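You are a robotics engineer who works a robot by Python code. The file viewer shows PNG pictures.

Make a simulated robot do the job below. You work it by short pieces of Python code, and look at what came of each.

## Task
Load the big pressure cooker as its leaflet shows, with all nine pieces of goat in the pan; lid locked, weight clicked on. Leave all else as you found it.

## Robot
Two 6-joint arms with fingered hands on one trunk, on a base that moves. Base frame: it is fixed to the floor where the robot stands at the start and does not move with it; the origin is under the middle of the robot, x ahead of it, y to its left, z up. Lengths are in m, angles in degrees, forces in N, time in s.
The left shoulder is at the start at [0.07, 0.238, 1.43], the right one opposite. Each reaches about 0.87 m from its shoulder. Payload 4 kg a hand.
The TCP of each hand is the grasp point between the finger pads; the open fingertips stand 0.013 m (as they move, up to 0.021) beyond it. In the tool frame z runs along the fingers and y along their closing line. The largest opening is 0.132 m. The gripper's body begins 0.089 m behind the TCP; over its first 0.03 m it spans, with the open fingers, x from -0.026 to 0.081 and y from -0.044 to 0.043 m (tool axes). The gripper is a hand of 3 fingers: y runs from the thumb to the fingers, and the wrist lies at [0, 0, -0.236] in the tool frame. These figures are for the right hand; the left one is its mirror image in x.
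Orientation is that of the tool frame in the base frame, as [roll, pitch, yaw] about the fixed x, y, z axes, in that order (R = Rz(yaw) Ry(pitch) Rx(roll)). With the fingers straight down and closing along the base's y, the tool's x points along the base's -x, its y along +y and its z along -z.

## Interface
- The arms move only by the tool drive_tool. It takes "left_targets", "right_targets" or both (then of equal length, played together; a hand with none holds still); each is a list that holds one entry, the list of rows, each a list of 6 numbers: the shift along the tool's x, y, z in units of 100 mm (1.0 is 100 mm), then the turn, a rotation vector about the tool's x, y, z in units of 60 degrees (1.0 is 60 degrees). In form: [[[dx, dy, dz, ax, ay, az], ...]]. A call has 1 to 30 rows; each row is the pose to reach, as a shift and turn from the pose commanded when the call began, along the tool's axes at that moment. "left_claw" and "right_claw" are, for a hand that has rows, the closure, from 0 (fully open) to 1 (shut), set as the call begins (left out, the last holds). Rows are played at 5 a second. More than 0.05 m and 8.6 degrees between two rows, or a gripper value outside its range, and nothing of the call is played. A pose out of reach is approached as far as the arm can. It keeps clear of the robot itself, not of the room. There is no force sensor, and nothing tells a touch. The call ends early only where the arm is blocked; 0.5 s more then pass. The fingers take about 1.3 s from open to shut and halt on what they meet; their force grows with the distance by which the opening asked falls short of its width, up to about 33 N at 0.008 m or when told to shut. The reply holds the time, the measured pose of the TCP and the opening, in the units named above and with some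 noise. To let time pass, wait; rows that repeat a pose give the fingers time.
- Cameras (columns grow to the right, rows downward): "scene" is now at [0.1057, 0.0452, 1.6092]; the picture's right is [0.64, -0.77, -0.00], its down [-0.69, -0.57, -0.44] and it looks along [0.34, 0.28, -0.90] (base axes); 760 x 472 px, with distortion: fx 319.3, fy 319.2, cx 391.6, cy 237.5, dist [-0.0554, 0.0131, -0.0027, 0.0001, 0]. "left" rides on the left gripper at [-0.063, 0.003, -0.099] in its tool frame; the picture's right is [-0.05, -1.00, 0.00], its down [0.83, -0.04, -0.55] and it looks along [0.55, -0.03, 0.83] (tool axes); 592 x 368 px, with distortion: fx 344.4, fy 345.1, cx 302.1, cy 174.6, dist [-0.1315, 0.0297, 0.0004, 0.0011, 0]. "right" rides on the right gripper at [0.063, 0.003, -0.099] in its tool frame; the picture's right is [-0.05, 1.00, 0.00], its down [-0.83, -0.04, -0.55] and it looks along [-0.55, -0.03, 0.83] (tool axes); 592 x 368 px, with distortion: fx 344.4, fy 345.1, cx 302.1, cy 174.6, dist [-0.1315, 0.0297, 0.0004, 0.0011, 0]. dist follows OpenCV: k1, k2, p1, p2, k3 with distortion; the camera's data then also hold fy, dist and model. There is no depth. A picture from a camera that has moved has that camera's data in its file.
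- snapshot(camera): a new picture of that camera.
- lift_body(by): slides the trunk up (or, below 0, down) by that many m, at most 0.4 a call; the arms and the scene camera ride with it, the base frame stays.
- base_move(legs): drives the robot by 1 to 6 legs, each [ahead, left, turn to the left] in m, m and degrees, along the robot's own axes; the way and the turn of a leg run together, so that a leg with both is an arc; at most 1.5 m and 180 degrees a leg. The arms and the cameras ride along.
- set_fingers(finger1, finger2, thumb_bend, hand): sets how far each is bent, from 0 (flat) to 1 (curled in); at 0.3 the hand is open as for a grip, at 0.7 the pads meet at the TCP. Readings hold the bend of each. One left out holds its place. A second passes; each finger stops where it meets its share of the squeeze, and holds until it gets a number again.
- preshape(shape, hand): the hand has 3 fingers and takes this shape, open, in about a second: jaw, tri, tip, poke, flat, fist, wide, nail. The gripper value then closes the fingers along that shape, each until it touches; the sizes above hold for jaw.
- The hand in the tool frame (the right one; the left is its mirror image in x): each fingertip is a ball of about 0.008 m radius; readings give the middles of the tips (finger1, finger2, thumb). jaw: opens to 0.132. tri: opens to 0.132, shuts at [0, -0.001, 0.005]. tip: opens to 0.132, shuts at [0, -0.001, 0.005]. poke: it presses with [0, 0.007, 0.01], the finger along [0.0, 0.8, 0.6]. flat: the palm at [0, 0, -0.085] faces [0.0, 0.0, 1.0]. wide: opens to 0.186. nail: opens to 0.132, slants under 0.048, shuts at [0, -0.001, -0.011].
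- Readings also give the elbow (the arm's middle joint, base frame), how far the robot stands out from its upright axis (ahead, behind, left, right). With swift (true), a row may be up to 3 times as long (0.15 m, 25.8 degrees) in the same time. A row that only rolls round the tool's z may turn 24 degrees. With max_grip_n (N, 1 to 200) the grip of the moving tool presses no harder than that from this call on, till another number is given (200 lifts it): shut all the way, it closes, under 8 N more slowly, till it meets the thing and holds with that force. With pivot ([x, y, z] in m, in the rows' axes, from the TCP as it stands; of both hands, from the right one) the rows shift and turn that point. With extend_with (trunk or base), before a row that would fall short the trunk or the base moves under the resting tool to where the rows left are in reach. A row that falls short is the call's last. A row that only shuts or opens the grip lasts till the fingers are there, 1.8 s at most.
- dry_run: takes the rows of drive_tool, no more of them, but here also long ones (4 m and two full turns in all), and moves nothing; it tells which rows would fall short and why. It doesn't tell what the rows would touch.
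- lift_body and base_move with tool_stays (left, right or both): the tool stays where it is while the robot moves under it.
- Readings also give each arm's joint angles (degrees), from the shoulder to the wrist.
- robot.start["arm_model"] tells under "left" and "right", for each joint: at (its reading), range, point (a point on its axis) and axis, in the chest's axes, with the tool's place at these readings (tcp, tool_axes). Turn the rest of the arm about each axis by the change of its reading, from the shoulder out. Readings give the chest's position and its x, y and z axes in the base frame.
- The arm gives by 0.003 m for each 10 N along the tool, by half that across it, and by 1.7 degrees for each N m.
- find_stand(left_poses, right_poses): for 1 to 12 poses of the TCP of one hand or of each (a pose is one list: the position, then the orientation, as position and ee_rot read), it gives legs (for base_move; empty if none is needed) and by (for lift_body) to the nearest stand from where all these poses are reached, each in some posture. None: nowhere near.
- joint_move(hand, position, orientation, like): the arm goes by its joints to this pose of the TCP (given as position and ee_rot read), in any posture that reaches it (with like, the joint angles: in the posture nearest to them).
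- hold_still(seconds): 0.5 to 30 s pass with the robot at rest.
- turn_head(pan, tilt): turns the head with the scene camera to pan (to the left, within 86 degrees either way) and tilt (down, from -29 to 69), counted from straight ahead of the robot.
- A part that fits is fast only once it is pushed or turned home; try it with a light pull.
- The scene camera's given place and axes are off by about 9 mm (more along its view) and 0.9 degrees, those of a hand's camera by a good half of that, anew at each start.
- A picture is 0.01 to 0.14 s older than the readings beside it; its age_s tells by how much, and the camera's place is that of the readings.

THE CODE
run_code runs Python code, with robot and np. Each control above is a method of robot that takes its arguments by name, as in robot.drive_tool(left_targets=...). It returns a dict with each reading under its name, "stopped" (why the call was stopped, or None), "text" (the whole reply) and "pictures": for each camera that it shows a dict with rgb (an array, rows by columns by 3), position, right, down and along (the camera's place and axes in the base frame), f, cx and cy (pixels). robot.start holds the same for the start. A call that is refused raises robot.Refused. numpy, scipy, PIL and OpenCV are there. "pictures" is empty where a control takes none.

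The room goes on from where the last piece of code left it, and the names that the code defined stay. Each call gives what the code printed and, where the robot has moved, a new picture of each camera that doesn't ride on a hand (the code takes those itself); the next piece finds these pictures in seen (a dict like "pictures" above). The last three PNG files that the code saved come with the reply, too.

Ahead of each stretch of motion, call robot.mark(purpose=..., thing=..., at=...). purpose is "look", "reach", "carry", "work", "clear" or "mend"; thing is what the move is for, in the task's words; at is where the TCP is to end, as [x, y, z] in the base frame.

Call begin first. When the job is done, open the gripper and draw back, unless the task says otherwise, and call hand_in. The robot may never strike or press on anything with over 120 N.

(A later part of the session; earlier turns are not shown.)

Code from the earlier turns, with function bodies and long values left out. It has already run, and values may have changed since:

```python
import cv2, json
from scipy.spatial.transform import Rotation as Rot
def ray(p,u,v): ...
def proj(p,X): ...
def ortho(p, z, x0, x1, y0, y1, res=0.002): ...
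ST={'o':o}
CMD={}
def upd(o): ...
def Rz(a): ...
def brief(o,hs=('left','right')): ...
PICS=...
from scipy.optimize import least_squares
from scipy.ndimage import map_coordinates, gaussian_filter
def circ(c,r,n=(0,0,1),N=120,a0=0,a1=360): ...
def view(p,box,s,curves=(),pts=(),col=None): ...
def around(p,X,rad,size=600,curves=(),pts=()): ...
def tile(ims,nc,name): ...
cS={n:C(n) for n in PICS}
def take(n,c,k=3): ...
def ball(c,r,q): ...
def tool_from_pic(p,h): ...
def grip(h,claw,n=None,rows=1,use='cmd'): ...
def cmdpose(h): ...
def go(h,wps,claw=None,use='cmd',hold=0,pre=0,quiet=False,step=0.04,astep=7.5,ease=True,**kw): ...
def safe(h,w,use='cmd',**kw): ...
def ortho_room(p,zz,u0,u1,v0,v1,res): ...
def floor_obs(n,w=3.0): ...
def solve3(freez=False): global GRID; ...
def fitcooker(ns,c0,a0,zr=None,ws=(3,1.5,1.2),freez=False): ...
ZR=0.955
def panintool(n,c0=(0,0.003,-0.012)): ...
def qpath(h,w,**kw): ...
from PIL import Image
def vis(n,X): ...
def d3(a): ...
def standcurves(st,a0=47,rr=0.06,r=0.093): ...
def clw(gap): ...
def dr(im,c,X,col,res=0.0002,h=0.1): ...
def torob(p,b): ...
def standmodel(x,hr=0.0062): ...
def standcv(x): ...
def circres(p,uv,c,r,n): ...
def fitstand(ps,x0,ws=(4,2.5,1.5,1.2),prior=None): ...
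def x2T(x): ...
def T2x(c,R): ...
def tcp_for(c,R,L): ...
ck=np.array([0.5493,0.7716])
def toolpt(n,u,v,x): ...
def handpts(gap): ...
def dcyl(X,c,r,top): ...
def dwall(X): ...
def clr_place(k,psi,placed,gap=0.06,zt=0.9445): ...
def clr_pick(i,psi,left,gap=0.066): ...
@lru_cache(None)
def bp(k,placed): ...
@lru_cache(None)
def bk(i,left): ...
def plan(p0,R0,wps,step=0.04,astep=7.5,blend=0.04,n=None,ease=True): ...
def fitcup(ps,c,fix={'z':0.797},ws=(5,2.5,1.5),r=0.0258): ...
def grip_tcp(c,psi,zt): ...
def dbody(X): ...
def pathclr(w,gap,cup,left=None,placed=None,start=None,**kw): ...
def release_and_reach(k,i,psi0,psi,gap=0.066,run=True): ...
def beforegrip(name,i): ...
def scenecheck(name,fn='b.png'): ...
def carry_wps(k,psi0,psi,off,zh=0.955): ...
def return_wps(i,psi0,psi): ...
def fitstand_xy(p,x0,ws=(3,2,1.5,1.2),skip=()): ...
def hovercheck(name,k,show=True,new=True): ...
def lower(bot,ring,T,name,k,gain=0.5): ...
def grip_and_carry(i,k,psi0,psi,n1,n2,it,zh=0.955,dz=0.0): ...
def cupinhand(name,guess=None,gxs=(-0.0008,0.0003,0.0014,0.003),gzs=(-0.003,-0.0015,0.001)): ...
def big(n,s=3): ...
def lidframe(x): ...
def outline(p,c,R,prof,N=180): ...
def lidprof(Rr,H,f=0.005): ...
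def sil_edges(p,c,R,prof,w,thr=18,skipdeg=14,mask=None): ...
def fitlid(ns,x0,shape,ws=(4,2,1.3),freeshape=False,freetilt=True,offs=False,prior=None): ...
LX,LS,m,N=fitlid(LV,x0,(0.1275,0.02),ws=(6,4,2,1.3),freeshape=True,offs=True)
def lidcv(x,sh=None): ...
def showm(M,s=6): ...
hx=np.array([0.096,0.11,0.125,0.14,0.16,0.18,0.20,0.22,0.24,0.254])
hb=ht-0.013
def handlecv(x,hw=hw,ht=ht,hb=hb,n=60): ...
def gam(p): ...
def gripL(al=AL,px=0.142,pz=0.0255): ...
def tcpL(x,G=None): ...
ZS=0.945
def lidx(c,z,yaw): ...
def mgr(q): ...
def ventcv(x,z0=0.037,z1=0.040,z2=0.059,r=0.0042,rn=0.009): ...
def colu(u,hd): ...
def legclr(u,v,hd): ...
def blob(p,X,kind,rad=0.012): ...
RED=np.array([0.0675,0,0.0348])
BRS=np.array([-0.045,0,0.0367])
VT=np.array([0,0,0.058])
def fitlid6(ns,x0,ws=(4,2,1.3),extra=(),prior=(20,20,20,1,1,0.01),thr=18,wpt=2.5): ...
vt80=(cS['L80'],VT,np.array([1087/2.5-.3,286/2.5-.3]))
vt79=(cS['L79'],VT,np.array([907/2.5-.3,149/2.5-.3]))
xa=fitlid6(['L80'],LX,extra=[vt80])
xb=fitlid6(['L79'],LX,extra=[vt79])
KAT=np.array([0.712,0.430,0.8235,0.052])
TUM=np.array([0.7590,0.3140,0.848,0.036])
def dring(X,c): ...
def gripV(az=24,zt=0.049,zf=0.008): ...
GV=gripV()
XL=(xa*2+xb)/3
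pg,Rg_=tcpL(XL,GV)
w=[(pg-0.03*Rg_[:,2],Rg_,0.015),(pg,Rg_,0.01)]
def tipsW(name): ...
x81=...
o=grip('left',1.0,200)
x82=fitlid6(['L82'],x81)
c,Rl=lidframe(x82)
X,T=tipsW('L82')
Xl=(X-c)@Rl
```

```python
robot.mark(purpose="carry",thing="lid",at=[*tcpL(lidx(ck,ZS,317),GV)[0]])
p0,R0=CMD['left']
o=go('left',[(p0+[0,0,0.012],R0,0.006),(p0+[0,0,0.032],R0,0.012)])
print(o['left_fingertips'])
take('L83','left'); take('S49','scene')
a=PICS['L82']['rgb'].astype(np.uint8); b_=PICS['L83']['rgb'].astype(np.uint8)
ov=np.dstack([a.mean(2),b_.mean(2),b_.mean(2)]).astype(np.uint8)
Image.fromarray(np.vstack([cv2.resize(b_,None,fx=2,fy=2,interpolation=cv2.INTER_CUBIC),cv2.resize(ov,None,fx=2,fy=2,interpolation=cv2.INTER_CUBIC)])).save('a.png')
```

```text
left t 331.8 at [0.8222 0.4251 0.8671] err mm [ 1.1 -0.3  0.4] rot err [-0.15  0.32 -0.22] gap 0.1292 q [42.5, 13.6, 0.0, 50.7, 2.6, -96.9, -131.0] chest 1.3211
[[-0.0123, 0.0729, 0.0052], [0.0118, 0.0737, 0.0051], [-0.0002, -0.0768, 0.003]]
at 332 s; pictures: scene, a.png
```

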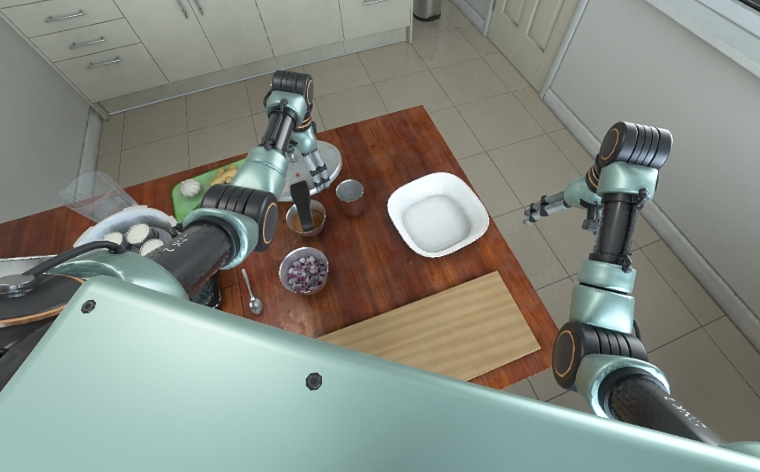

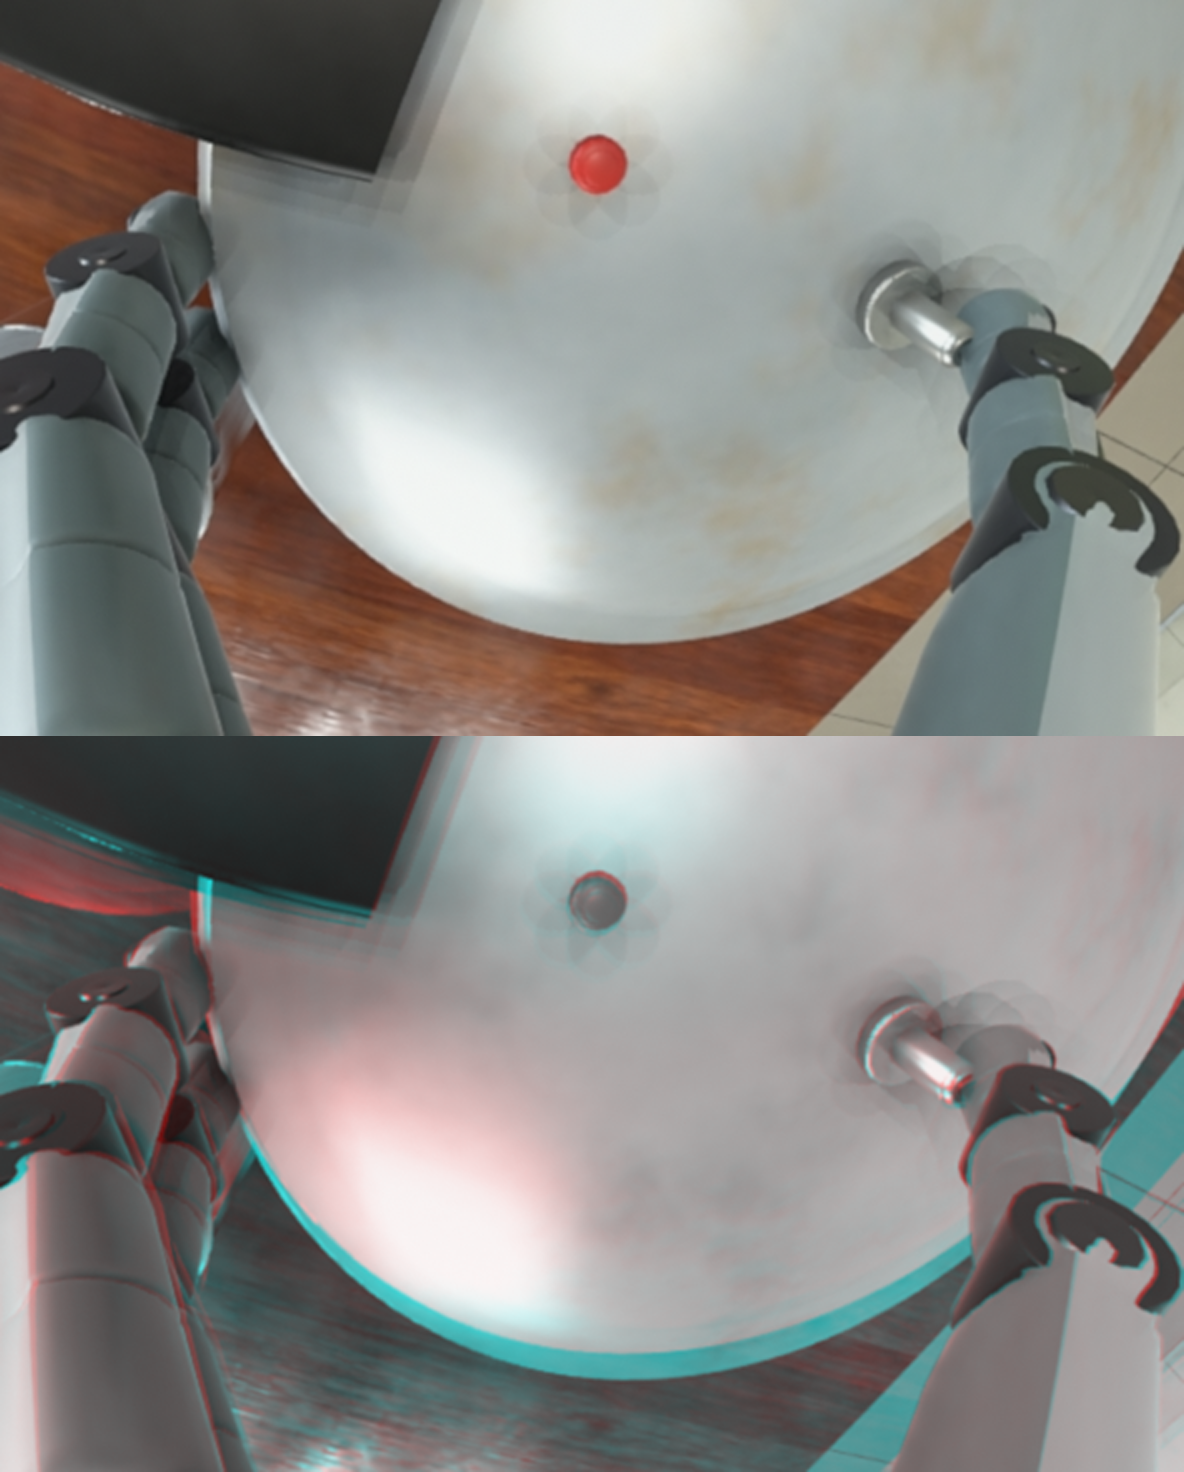

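```python
def faredge(p,cols=(280,320,360)):
    im=p['rgb'].astype(float); out=[]
    for u in cols:
        pr=im[250:366,u-3:u+4,2].mean(1); g=gaussian_filter(pr[:-2]-pr[2:],0.7); i=g.argmax(); d=0.5*(g[i-1]-g[i+1])/(g[i-1]-2*g[i]+g[i+1]) if 0<i<len(g)-1 else 0; out.append(round(250+i+1+d,2))
    return out
print(faredge(PICS['L82']),faredge(PICS['L83']))
for i in range(3):
    o=robot.snapshot(camera='left'); print(o.get('time_s'),faredge(o['pictures']['left']))
o=upd(robot.hold_still(seconds=0.5)); take('L84','left',1); print(o['time_s'],faredge(PICS['L84']),o['left_fingertips'])
```

```text
[np.float64(306.05), np.float64(308.16), np.float64(303.75)] [np.float64(318.82), np.float64(321.29), np.float64(317.04)]
None [np.float64(318.83), np.float64(321.28), np.float64(317.03)]
None [np.float64(318.83), np.float64(321.28), np.float64(317.04)]
None [np.float64(318.83), np.float64(321.29), np.float64(317.04)]
332.3 [np.float64(318.72), np.float64(321.31), np.float64(316.89)] [[-0.0123, 0.0729, 0.0052], [0.0118, 0.0737, 0.0051], [-0.0002, -0.0768, 0.003]]
at 332 s; pictures: scene
```

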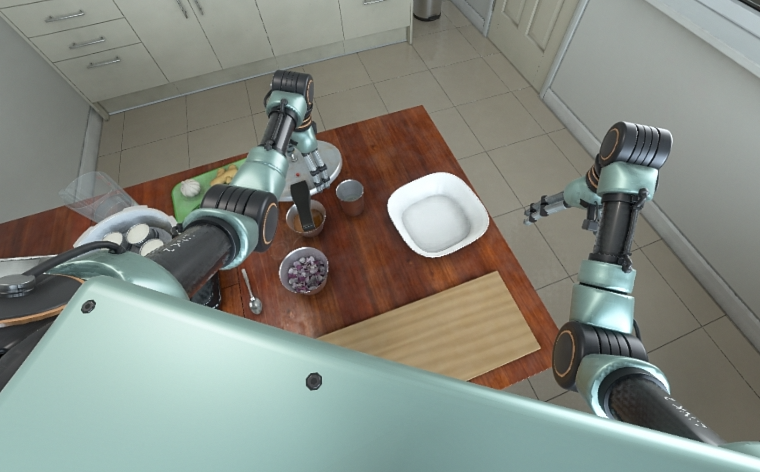

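```python
def backp(n,u,v,x,zl):
    c,R=lidframe(x); o_,r=ray(cS[n],u,v); o_=R.T@(o_-c); r=R.T@r; return o_+r*(zl-o_[2])/r[2]
def tmatch(a,b_,u,v,h=11,s=14):
    A=a['rgb'].astype(np.float32); Bm=b_['rgb'].astype(np.float32); u0,v0=int(round(u)),int(round(v))
    t=A[v0-h:v0+h+1,u0-h:u0+h+1]; S=Bm[v0-h-s:v0+h+s+1,u0-h-s:u0+h+s+1]; r=cv2.matchTemplate(S,t,cv2.TM_CCOEFF_NORMED); j,i=np.unravel_index(r.argmax(),r.shape)
    sub=lambda m,c_,p:0.5*(m-p)/(m-2*c_+p)
    di=sub(*r[j,i-1:i+2]) if 0<i<2*s else 0; dj=sub(*r[j-1:j+2,i]) if 0<j<2*s else 0
    return np.array([u+i-s+di,v+j-s+dj]),round(float(r.max()),2)
v81=(cS['L81'],VT,np.array([1208/2.5-.3,452/2.5-.3]))
x81=fitlid6(['L81'],XL,extra=[v81],prior=(300,300,300,400,400,1))
FT={'flange':((1108/2.5,383/2.5),0.040),'corner':((449/2.5,238/2.5),0.031)}
F3={k:backp('L81',*uv,x81,zl) for k,(uv,zl) in FT.items()}; print(F3)
def lidinhand(n,x0,others=(),**kw):
    ex=[]
    for k,(uv,zl) in FT.items():
        u,sc_=tmatch(PICS['L81'],PICS[n],*uv); print('  ',k,(u-uv).round(1),sc_)
        if sc_>0.7: ex.append((cS[n],F3[k],u))
    return fitlid6([n,*others],x0,extra=ex,**kw)
x82=lidinhand('L82',x81)
T2=tool_from_pic(PICS['L82'],'left'); c,R=lidframe(x82); LL=(T2[1].T@(c-T2[0]),T2[1].T@R)
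def lidpred(n,LL):
    T=tool_from_pic(PICS[n],'left'); x=T2x(T[0]+T[1]@LL[0],T[1]@LL[1]); x[5]%=360; return x
T3=tool_from_pic(PICS['L83'],'left'); best=None
for roll in (-5,5):
    Rr=Rot.from_rotvec([0,np.radians(roll),0]).as_matrix(); L2=(Rr@LL[0],Rr@LL[1]); xp=lidpred('L83',L2); c,R=lidframe(xp)
    e=proj(cS['L83'],circ(c+R[:,2]*0.0155,0.1252,R[:,2],N=360)); far=e[(abs(e[:,0]-320)<4)&(e[:,1]>200)][:,1].mean(); print(roll,far)
    if best is None or abs(far-321.3)<best[0]: best=(abs(far-321.3),xp)
x83=lidinhand('L83',best[1],ws=(7,4,2,1.3)); x83s=fitlid6(['S49'],x83)
c,R=lidframe(x83); LL=(T3[1].T@(c-T3[0]),T3[1].T@R); print('lid in tool',LL[0],'pipe',LL[0]+LL[1]@[0,0,0.055])
tile([view(cS['L83'],np.array([0,0,592,368]),2,lidcv(x83)+handlecv(x83)+ventcv(x83,z2=0.058))],1,'a.png')
tile([around(cS['S49'],x83[:3]+[-0.04,0,0.02],0.2,700,lidcv(x83)+handlecv(x83))],1,'b.png')
```

```text
lid [0.8584 0.4638 0.79  ] tilt [-2.08 13.45] yaw 197.5 res 0.17 edges 76 pts [[0.1, 0.2], [-2.3, -0.1]]
{'flange': array([0.0042, 0.001 , 0.04  ]), 'corner': array([0.097 , 0.0147, 0.031 ])}
   flange [ 1.  -2.1] 0.99
   corner [ 3.  -1.2] 1.0
 lid [0.8584 0.4649 0.7913] tilt [-2.15 13.35] yaw 197.6 res 0.1 edges 70 pts [[0.1, 0.1], [0.0, -0.0], [-2.2, -0.0]]
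-5 291.6107746544364
5 324.753254942896
   flange [-0.  -2.8] 0.95
   corner [ 6.4 -5.9] 0.99
 lid [0.8612 0.4623 0.8202] tilt [-6.16 11.28] yaw 196.9 res 0.18 edges 71 pts [[0.2, 0.3], [0.0, 0.1], [-1.8, -0.2]]
 lid [0.8673 0.4621 0.8112] tilt [-5.98 11.06] yaw 195.3 res 0.1 edges 79 pts [[-0.0, -0.1]]
lid in tool [ 0.0025 -0.0508  0.0501] pipe [-0.0019 -0.0661 -0.0025]
at 332 s; pictures: a.png, b.png
```

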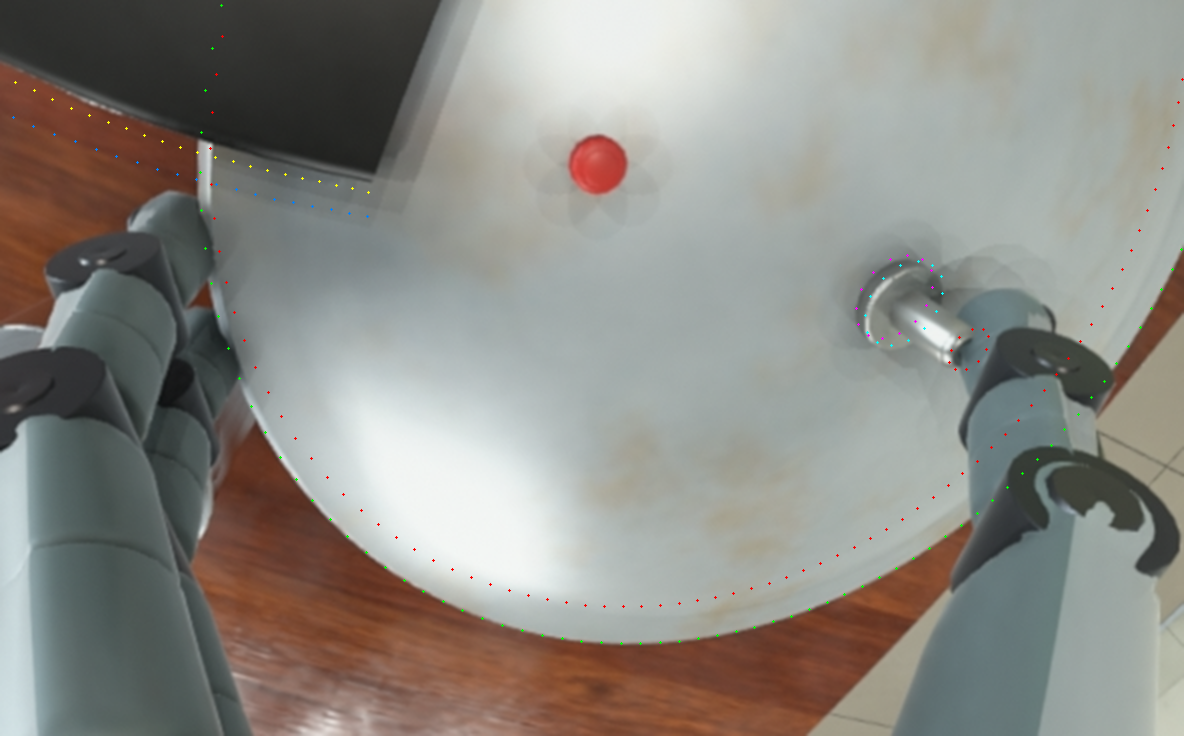

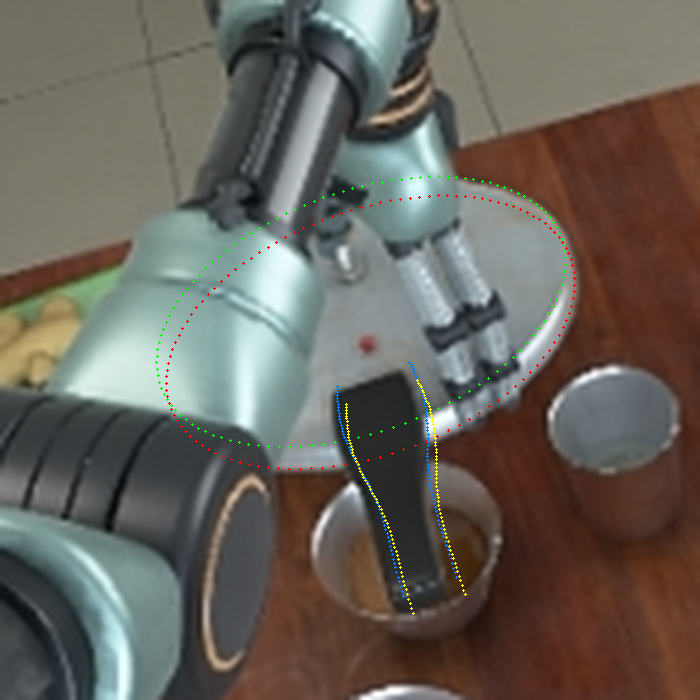

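```python
dy=1.9; Rq=Rz(dy)
RED=Rq@RED; BRS=Rq@BRS; F3={k:Rq@v for k,v in F3.items()}; x81[5]-=dy; x83[5]-=dy; LL=(LL[0],LL[1]@Rz(-dy))
print('cooker S47',fitcooker(['S47'],ck,4.7),'S46',fitcooker(['S46'],ck,4.7),'S41',fitcooker(['S41'],ck,4.7))
o=upd(robot.lift_body(by=1.482-ST['o']['chest position'][2])); CMD.clear(); brief(o)
take('L85','left'); take('S50','scene')
x85=lidinhand('L85',lidpred('L85',LL),ws=(3,2,1.3))
print('cooker S50',fitcooker(['S50'],ck,4.7))
T=tool_from_pic(PICS['L85'],'left'); c,R=lidframe(x85); LL=(T[1].T@(c-T[0]),T[1].T@R); print(LL[0])
def tcpLid(x): c,R=lidframe(x); return tcp_for(c,R,LL)
w=[tcpLid(np.r_[0.80,0.50,0.992,x85[3:5]*0.3,222]),tcpLid(lidx([0.66,0.64],0.995,272)),tcpLid(lidx(ck+[0.0005,0],0.99,317)),(*tcpLid(lidx(ck+[0.0005,0],0.972,317)),0.012)]
Q=qpath('left',w,step=0.03,astep=6,ease=3); print(Q.round(0)[::2])
tile([around(cS['S50'],[*ck,0.95],0.25,800,[circ([*ck,ZR],0.110),circ([*ck,ZR],0.1215)])],1,'b.png')
```

```text
cooker S47 (array([0.5481, 0.7691, 0.955 , 0.1218, 0.116 ]), 0.14, 61) S46 (array([0.5475, 0.7683, 0.955 , 0.1227, 0.1168]), 0.13, 109) S41 (array([0.5475, 0.7685, 0.955 , 0.1229, 0.1168]), 0.12, 121)
t 334.8 stopped None base [0.1238, 0.242, -18.3] chestz 1.4813
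  left [0.8218, 0.4258, 1.0276] [-176.4, 7.2, -50.0] gap 0.1293 q [42.3, 13.7, 0.0, 51.2, 2.7, -97.2, -131.0]
  right [0.5719, -0.1608, 1.0909] [179.9, 2.8, 161.4] gap 0.1322 q [26.8, 0.7, 0.0, 91.0, 1.0, -114.8, -89.8]
   flange [-0.9 -2.3] 0.95
   corner [ 7.  -6.4] 0.98
 lid [0.8613 0.4616 0.9798] tilt [-6.58 11.11] yaw 194.8 res 0.17 edges 45 pts [[0.3, 0.2], [-0.1, -0.1], [-1.7, 0.1]]
cooker S50 (array([0.5361, 0.7675, 0.955 , 0.1212, 0.1155]), 0.12, 16)
[ 0.0032 -0.0507  0.0504]
n 26 qmin [  -1.   12.    0.   48.   -3. -112. -130.] qmax [ 44.  61.   0.  77.  62. -94. -22.] jump 6.0
[[  44.   13.    0.   48.    1.  -95. -130.]
 [  41.   13.    0.   53.   -0.  -98. -122.]
 [  37.   12.    0.   60.   -3. -101. -111.]
 [  33.   14.    0.   65.   -3. -105. -100.]
 [  30.   17.    0.   69.    1. -108.  -89.]
 [  26.   22.    0.   73.    7. -110.  -78.]
 [  22.   28.    0.   76.   14. -112.  -66.]
 [  18.   34.    0.   77.   22. -112.  -54.]
 [  14.   42.    0.   77.   33. -109.  -43.]
 [   8.   49.    0.   75.   44. -105.  -33.]
 [   3.   57.    0.   71.   55. -100.  -25.]
 [  -1.   61.    0.   67.   62.  -95.  -22.]
 [  -1.   60.    0.   64.   62.  -94.  -22.]]
at 335 s; pictures: scene, b.png
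```

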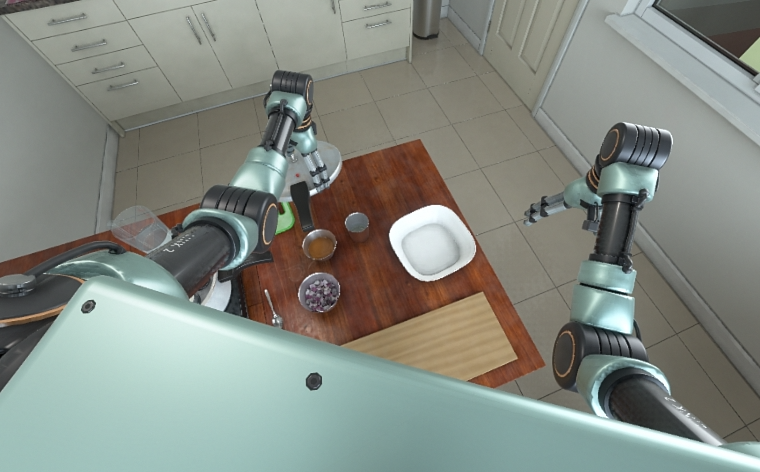

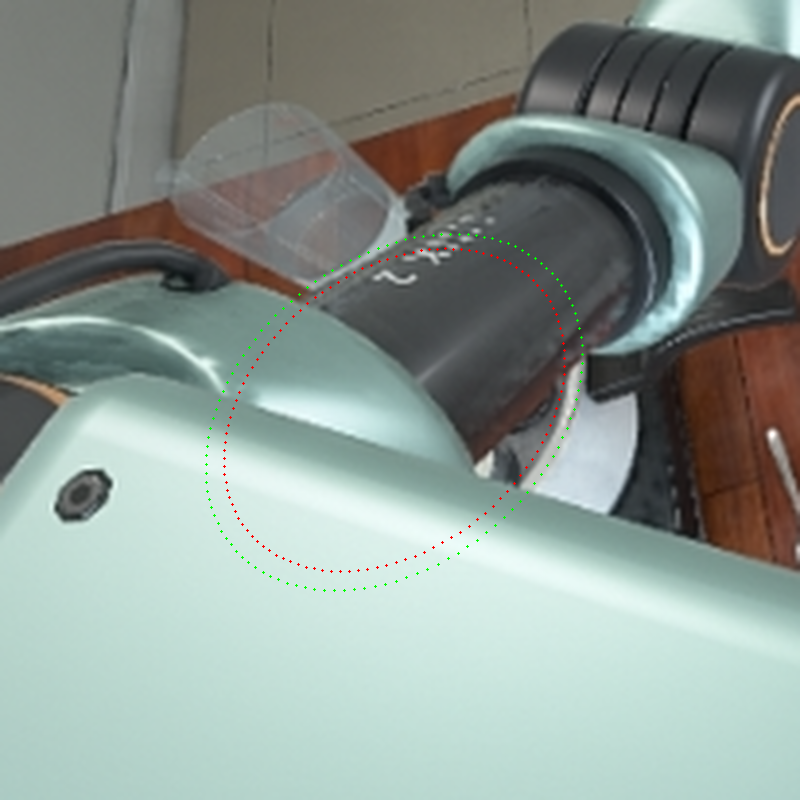

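```python
xB=lidx([0.5485,0.7702],0.945,287)
def lugcv(c0,a0,hwid=12):
    return np.vstack([circ([*c0,ZR],0.1215,N=10,a0=a0+60*k-hwid,a1=a0+60*k+hwid) for k in range(6)])
ims=[]
for n in ['S3','S4','S5','S6','S8','S29','S35','S46']:
    im=around(gam(cS[n]),[0.60,0.60,0.945],0.11,480,handlecv(xB)[1:]+[lugcv([0.5485,0.7702],4.7)]).copy(); cv2.putText(im,n,(5,20),0,0.7,(255,255,0),2); ims.append(im)
tile(ims,4,'a.png')
ims=[]
for n in ['L78','L52','L45','R6']:
    im=ortho(cS[n],ZR,ck[0]-0.15,ck[0]+0.15,ck[1]-0.19,ck[1]+0.15,0.0004).copy()
    def dr2(X,col):
        for q in X: cv2.circle(im,(int(round((ck[1]+0.15-q[1])/0.0004)),int(round((ck[0]+0.15-q[0])/0.0004))),1,col,-1)
    c0=fitcooker([n],ck,4.7)[0][:2]; dr2(lugcv(c0,4.7),(255,0,0)); dr2(np.array([[*c0,0]])+np.linspace(-0.15,0.19,60)[:,None]*d3(287),(0,255,0)); ims.append(im)
tile(ims,2,'b.png')
```

```text
at 335 s; pictures: a.png, b.png
```

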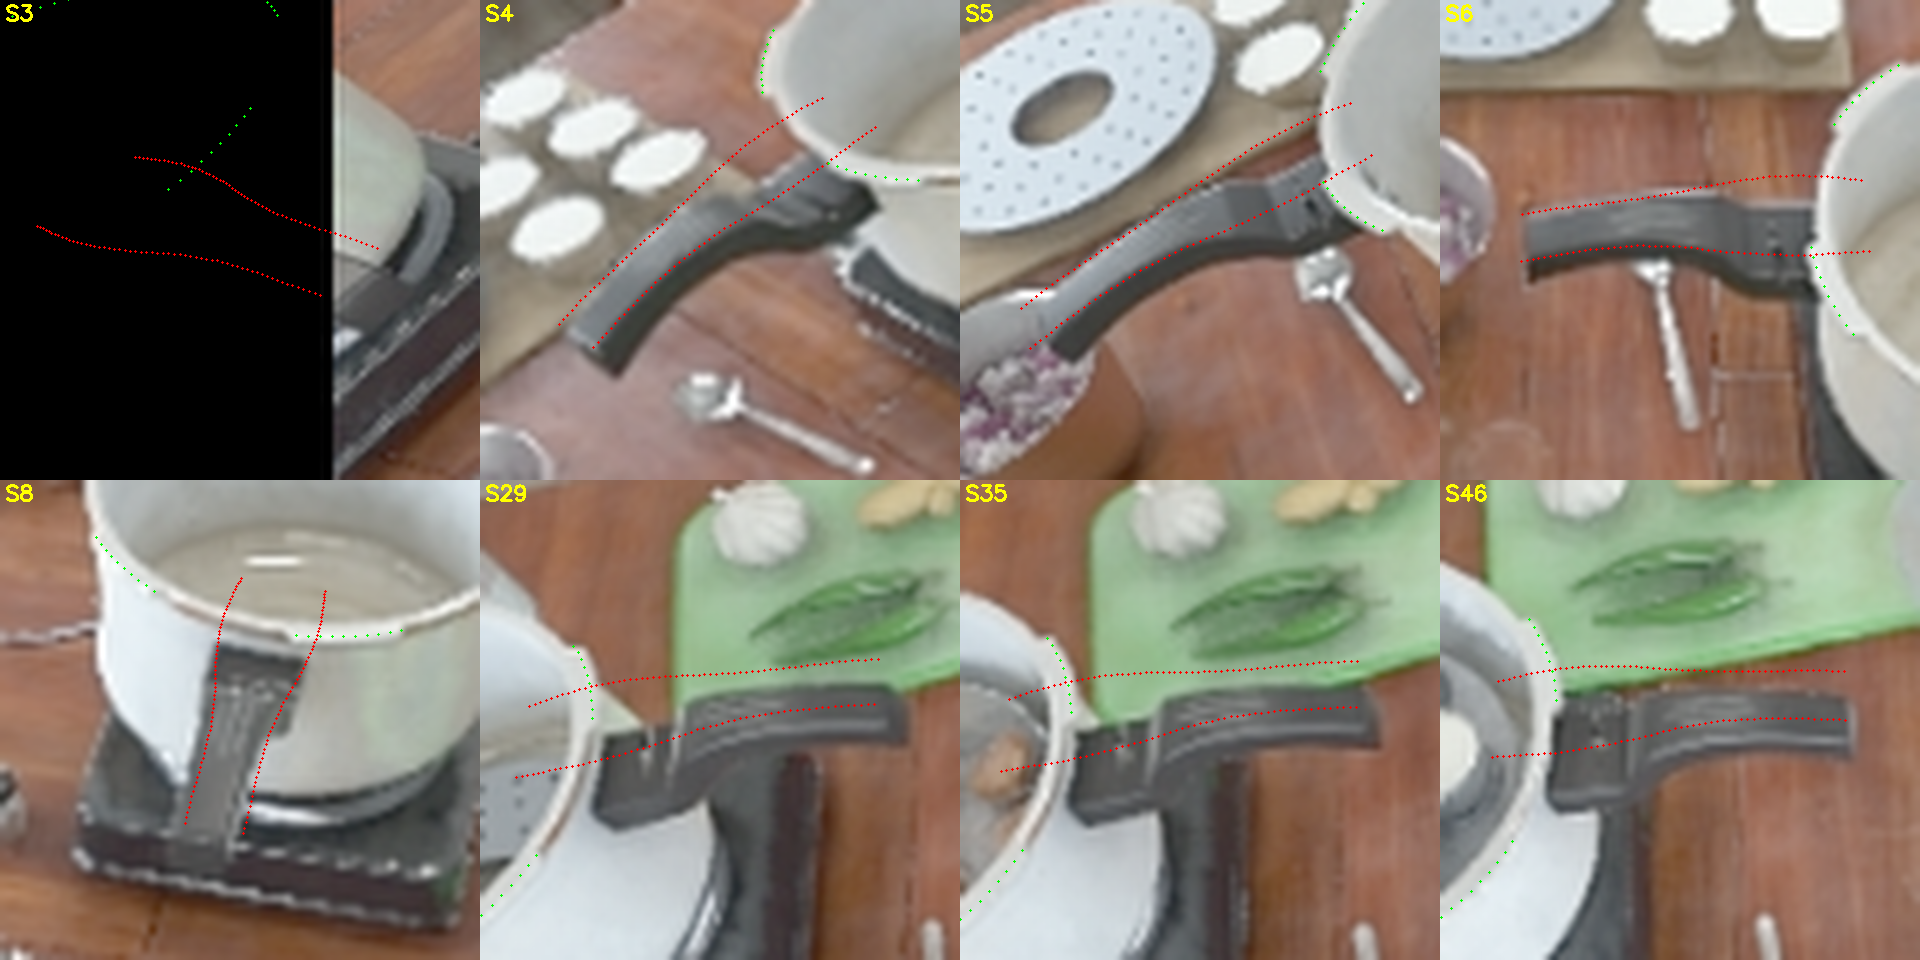

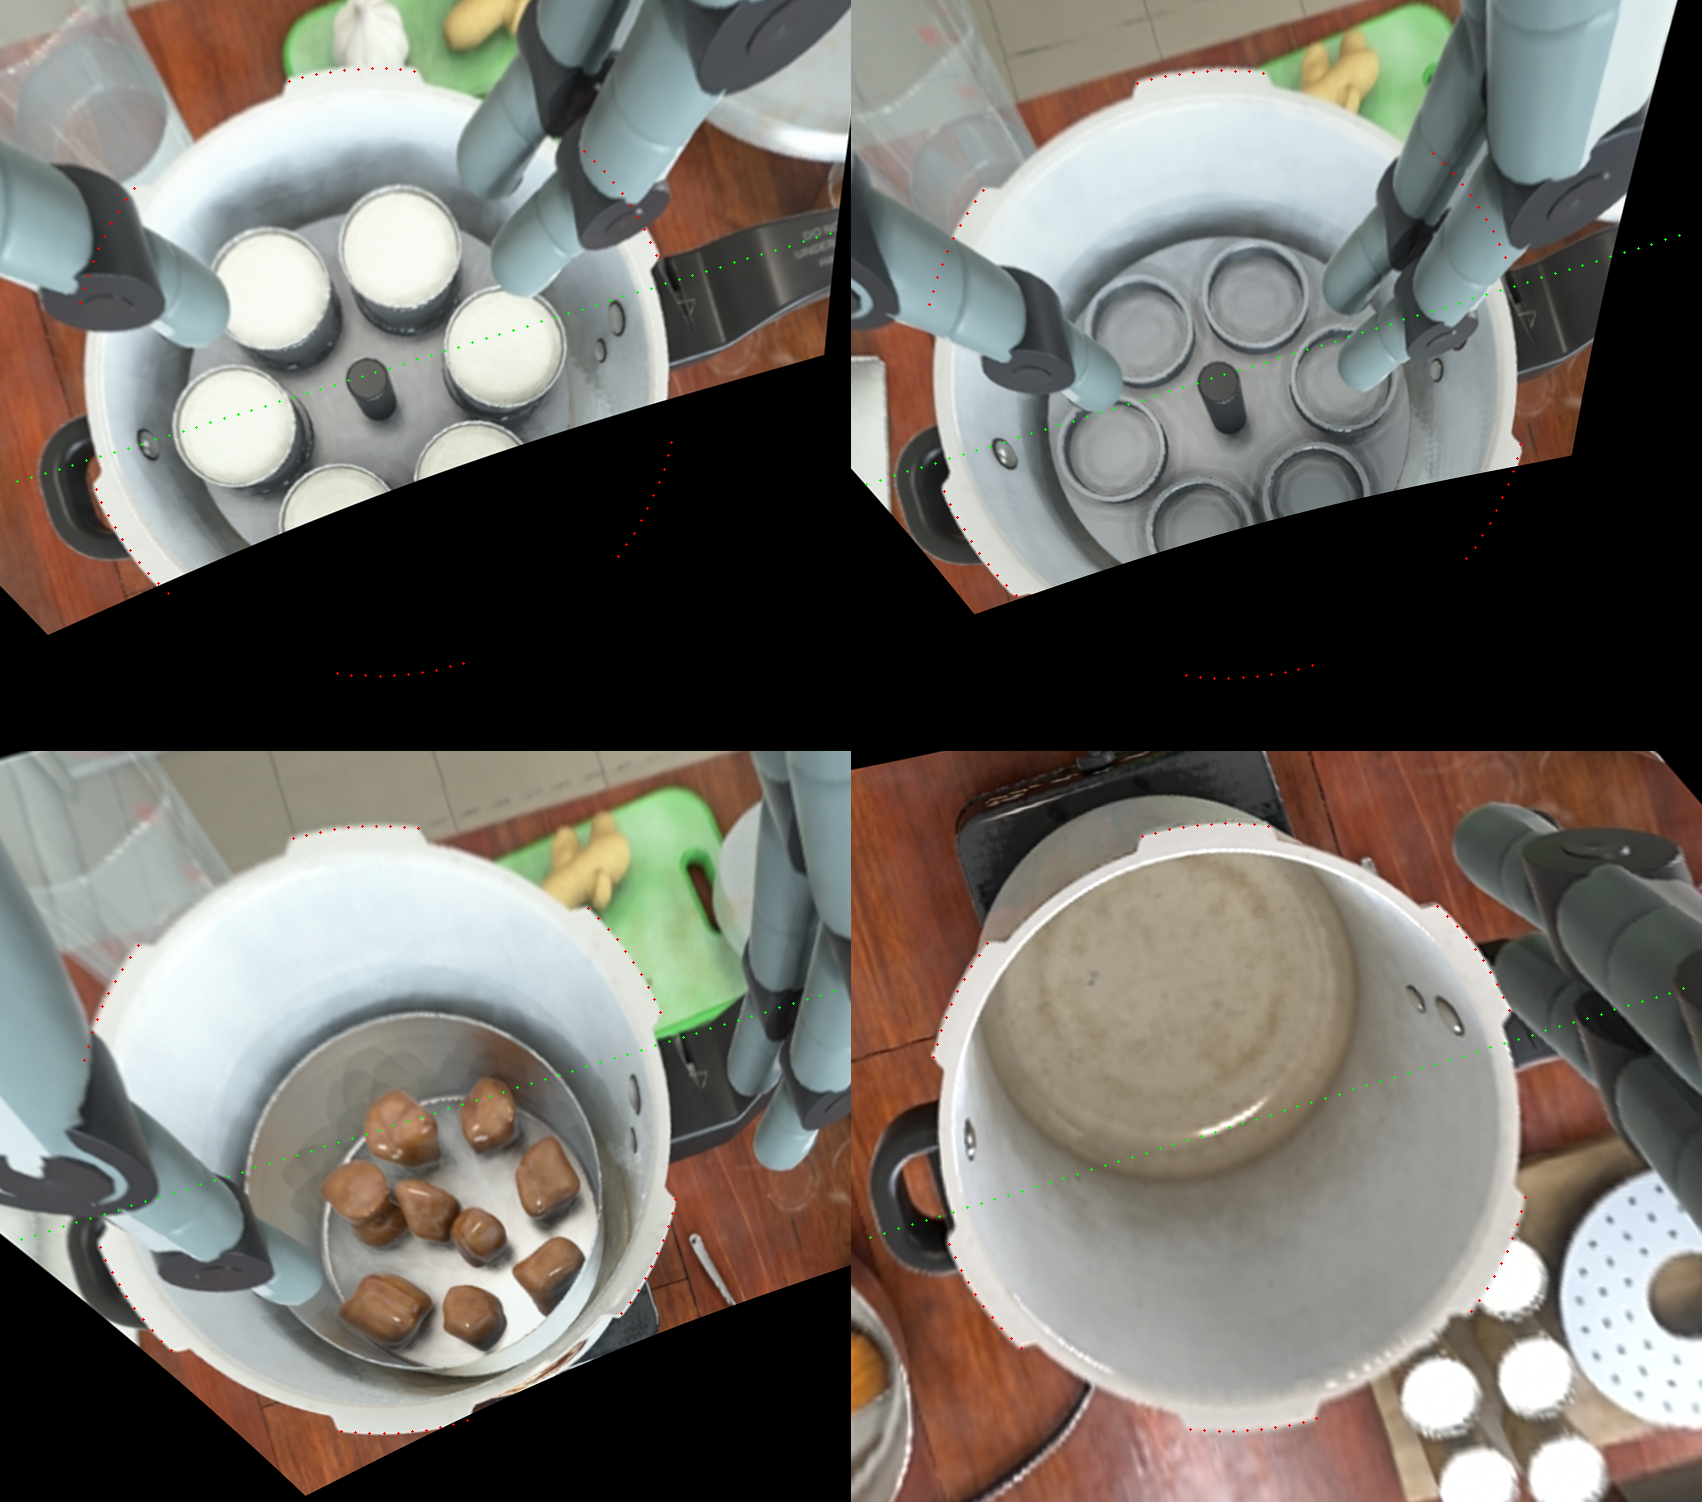

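```python
CK=np.array([0.550,0.7722]); YAW=316.7
w=[tcpLid(np.r_[0.815,0.515,0.988,x85[3:5]*0.4,220]),tcpLid(lidx([0.70,0.665],0.988,268)),tcpLid(lidx(CK+[0.012,0],0.986,YAW-3)),(*tcpLid(lidx(CK,0.974,YAW)),0.012)]
Q=qpath('left',w,step=0.03,astep=6,ease=3)
def lidlow(w,**kw):
    out=[]
    for p,R in plan(*CMD['left'],w,**kw):
        c=p+R@LL[0]; Rl=R@LL[1]; P=np.vstack([circ(c,0.127,Rl[:,2],N=72),c+np.c_[hx,0*hx,hb]@Rl.T])
        e=d3(287); s=(P[:,:2]-CK)@e[:2]; t=np.abs((P[:,:2]-CK)@np.array([-e[1],e[0]])); dh=np.hypot(np.hypot(np.maximum(s-0.26,0)+np.maximum(0.1-s,0),np.maximum(t-0.025,0)),np.maximum(P[:,2]-0.955,0))
        out.append(int(min(dbody(P).min(),dh.min())*1000))
    print('lid clear mm',out)
lidlow(w,step=0.03,astep=6,ease=3)
if Q is not None and Q[:,5].min()>-111 and safe('left',w,step=0.03,astep=6):
    go('left',w,step=0.03,astep=6,ease=3)
    take('L86','left'); take('S51','scene')
    x86=lidinhand('L86',lidpred('L86',LL),ws=(4,2,1.3)); print(ST['o']['left_fingertips'])
    bodycv=[lugcv(CK,4.7)]
    tile([view(cS['L86'],np.array([0,0,592,368]),2.5,lidcv(x86)+handlecv(x86)+ventcv(x86,z2=0.058)+bodycv)],1,'a.png')
    tile([around(cS['S51'],[CK[0]+0.04,CK[1]-0.04,0.96],0.2,800,lidcv(x86)+handlecv(x86)+bodycv),around(cS['S51'],[CK[0]+0.04,CK[1]-0.04,0.96],0.2,800)],2,'b.png')
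```

```text
n 25 qmin [  -1.   13.    0.   48.   -2. -106. -130.] qmax [ 44.  60.   0.  67.  61. -94. -22.] jump 5.6
lid clear mm [103, 97, 88, 77, 66, 56, 48, 42, 39, 37, 33, 32, 32, 32, 32, 32, 32, 32, 31, 31, 30, 27, 24, 20, 18]
rows 23 worst 0.0001 margin 8.4 maxjump 6.0 q_end [ -3.  61.   0.  65.  64. -92. -22.]
left t 340.9 at [0.6105 0.7529 1.008 ] err mm [ 0.4 -1.1 -0.4] rot err [-0.19  0.05 -0.17] gap 0.1291 q [-4.1, 62.1, 0.0, 66.0, 64.9, -92.1, -20.8] chest 1.4807
   flange [ 0.4 -6.5] 0.9
   corner [ 9.4 -7.4] 0.96
 lid [0.5501 0.7727 0.9724] tilt [ 3.32 -1.42] yaw 317.2 res 0.17 edges 42 pts [[0.0, -0.2], [0.2, -0.1], [-3.3, 1.3]]
[[-0.012, 0.0721, 0.0048], [0.0117, 0.0733, 0.0057], [-0.0002, -0.0768, 0.003]]
at 341 s; pictures: scene, a.png, b.png
```

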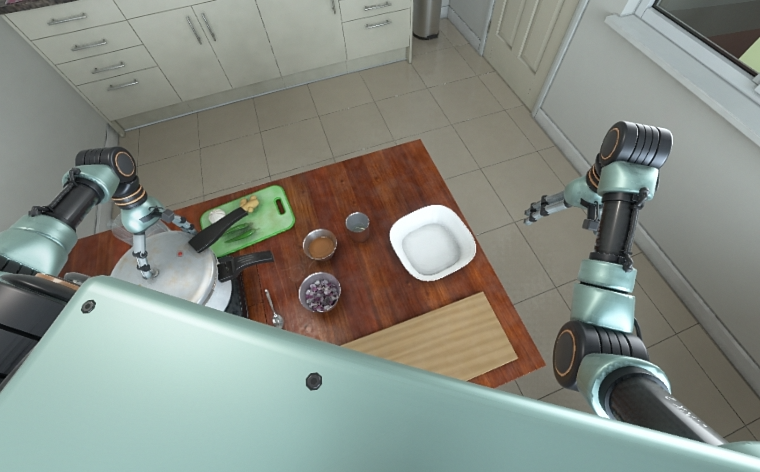

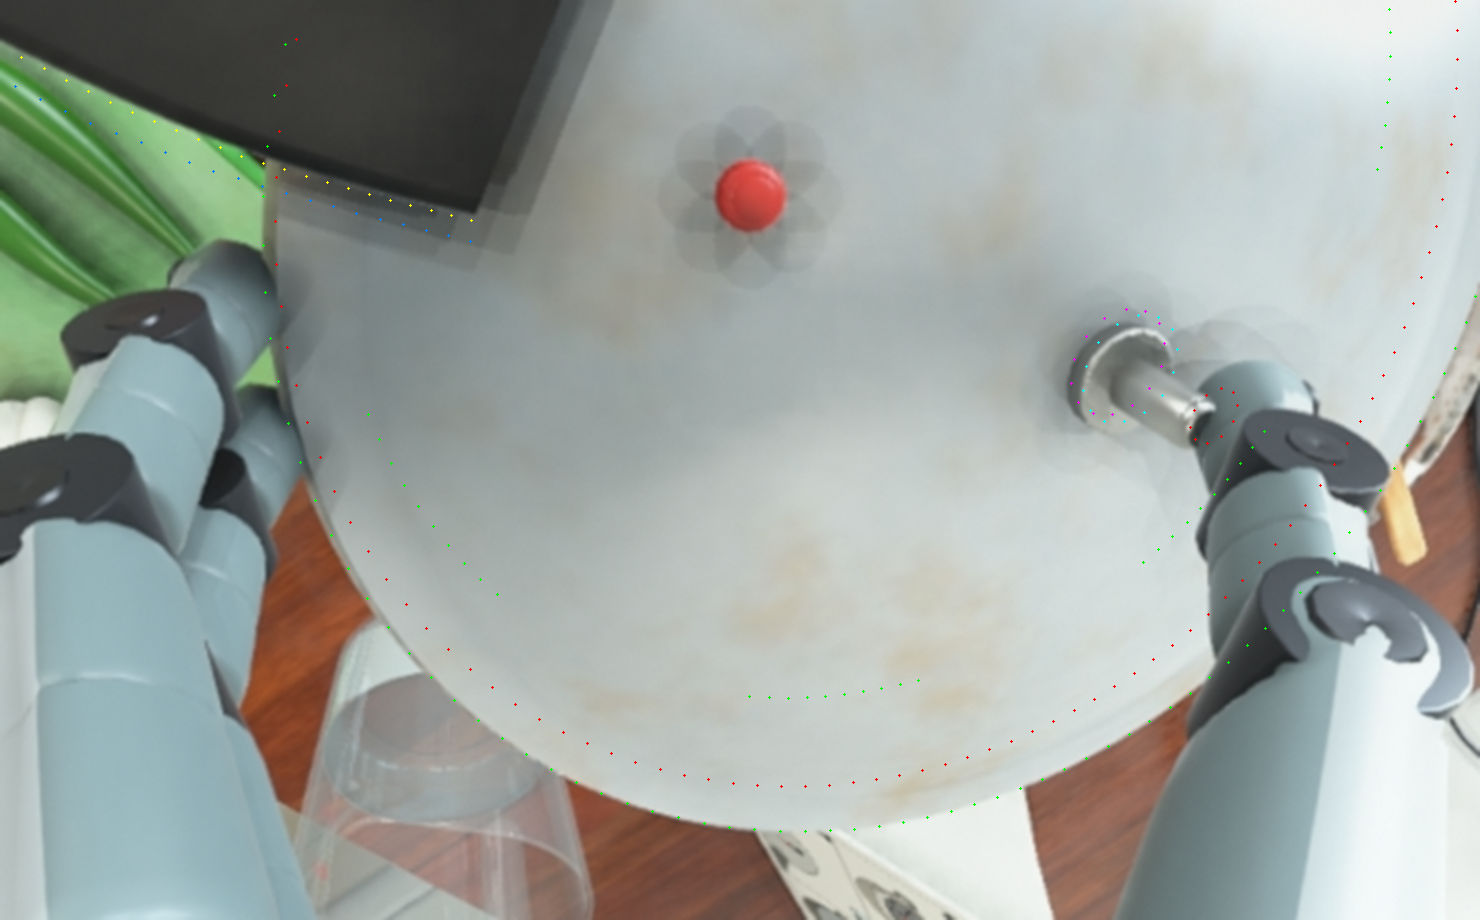

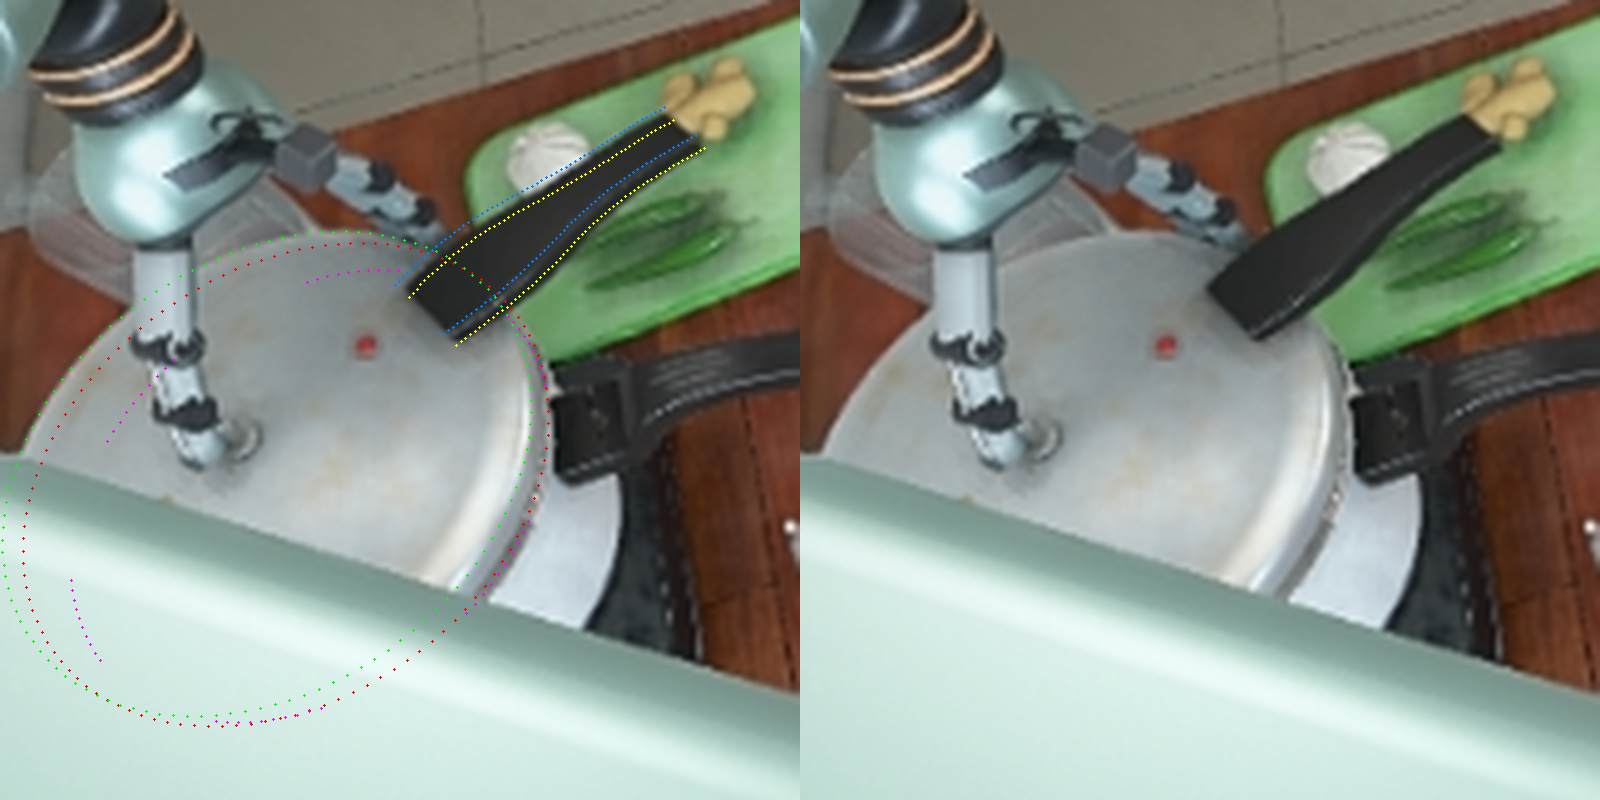

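```python
def flange_uv(n,guess):
    # dark rim of the flange against the lid, on the side away from the pipe; returns shift against L81
    def prof(p,c):
        im=p['rgb'].astype(float).mean(2); out=[]
        for a in np.radians(np.arange(150,290,10)):
            ts=np.arange(12,30,0.1); q=np.array(c)+ts[:,None]*[np.cos(a),np.sin(a)]; pr=map_coordinates(im,[q[:,1],q[:,0]],order=1); g=gaussian_filter(pr[10:]-pr[:-10],3)
            lo=np.argmin(gaussian_filter(pr,5)[20:]) +20; j=max(lo-5,0)+g[max(lo-5,0):lo+40].argmax(); out.append(q[j+5])
        return np.array(out)
    c0=np.array([1128/2.5,385/2.5]); A=prof(PICS['L81'],c0); Bq=prof(PICS[n],c0+guess)
    from scipy.spatial import cKDTree
    t=np.linspace(0,len(A)-1,400); Ad=np.c_[np.interp(t,range(len(A)),A[:,0]),np.interp(t,range(len(A)),A[:,1])]; tr=cKDTree(Ad)
    s=least_squares(lambda d:tr.query(Bq[1:-1]-d)[0],np.array(guess,float)+0.01,loss='soft_l1',f_scale=0.3); return s.x,np.median(s.fun)
for n in ('L82','L83','L85','L86'): print(n,flange_uv(n,[-1,-2.5]))
def lidinhand(n,x0,others=(),fg=(-1.5,-2.8),**kw):
    uv=np.array(FT['corner'][0]); u,sc_=tmatch(PICS['L81'],PICS[n],*uv,s=18); d,m=flange_uv(n,list(fg)); print('   corner',(u-uv).round(1),sc_,'flange',d.round(1),round(m,2))
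    ex=[(cS[n],F3['corner'],u),(cS[n],F3['flange'],np.array(FT['flange'][0])+d)]
    return fitlid6([n,*others],x0,extra=ex,**kw)
x86=lidinhand('L86',x86,ws=(3,2,1.3),thr=10)
xs51=fitlid6(['S51'],x86,prior=(20,20,3000,1,1,0.01))
T=tool_from_pic(PICS['L86'],'left'); c,R=lidframe(x86); print('pipe in tool',T[1].T@(c+R@[0,0,0.055]-T[0]))
tile([around(cS['L81'],x81[:3]+lidframe(x81)[1][:,2]*0.045,0.025,600),around(cS['L86'],c+R[:,2]*0.045,0.025,600,ventcv(x86,z2=0.058))],2,'a.png')
```

```text
L82 (array([ 1.0234, -2.2429]), np.float64(0.09465376857199634))
L83 (array([-0.3559, -2.1701]), np.float64(0.10759517177887226))
L85 (array([-0.9218, -2.0659]), np.float64(0.10742295916142035))
L86 (array([-1.4509, -3.4794]), np.float64(0.3204407700527558))
   corner [ 9.4 -7.4] 0.96 flange [-1.4 -3.6] 0.16
 lid [0.5506 0.7737 0.9723] tilt [ 3.06 -1.15] yaw 316.4 res 0.11 edges 40 pts [[0.1, -0.1], [0.0, -0.1], [-3.7, 2.8]]
 lid [0.551  0.7744 0.9723] tilt [ 2.61 -0.86] yaw 313.7 res 0.11 edges 60 pts [[-0.1, 0.1]]
pipe in tool [-0.0024 -0.0663 -0.0005]
at 341 s; pictures: a.png
```

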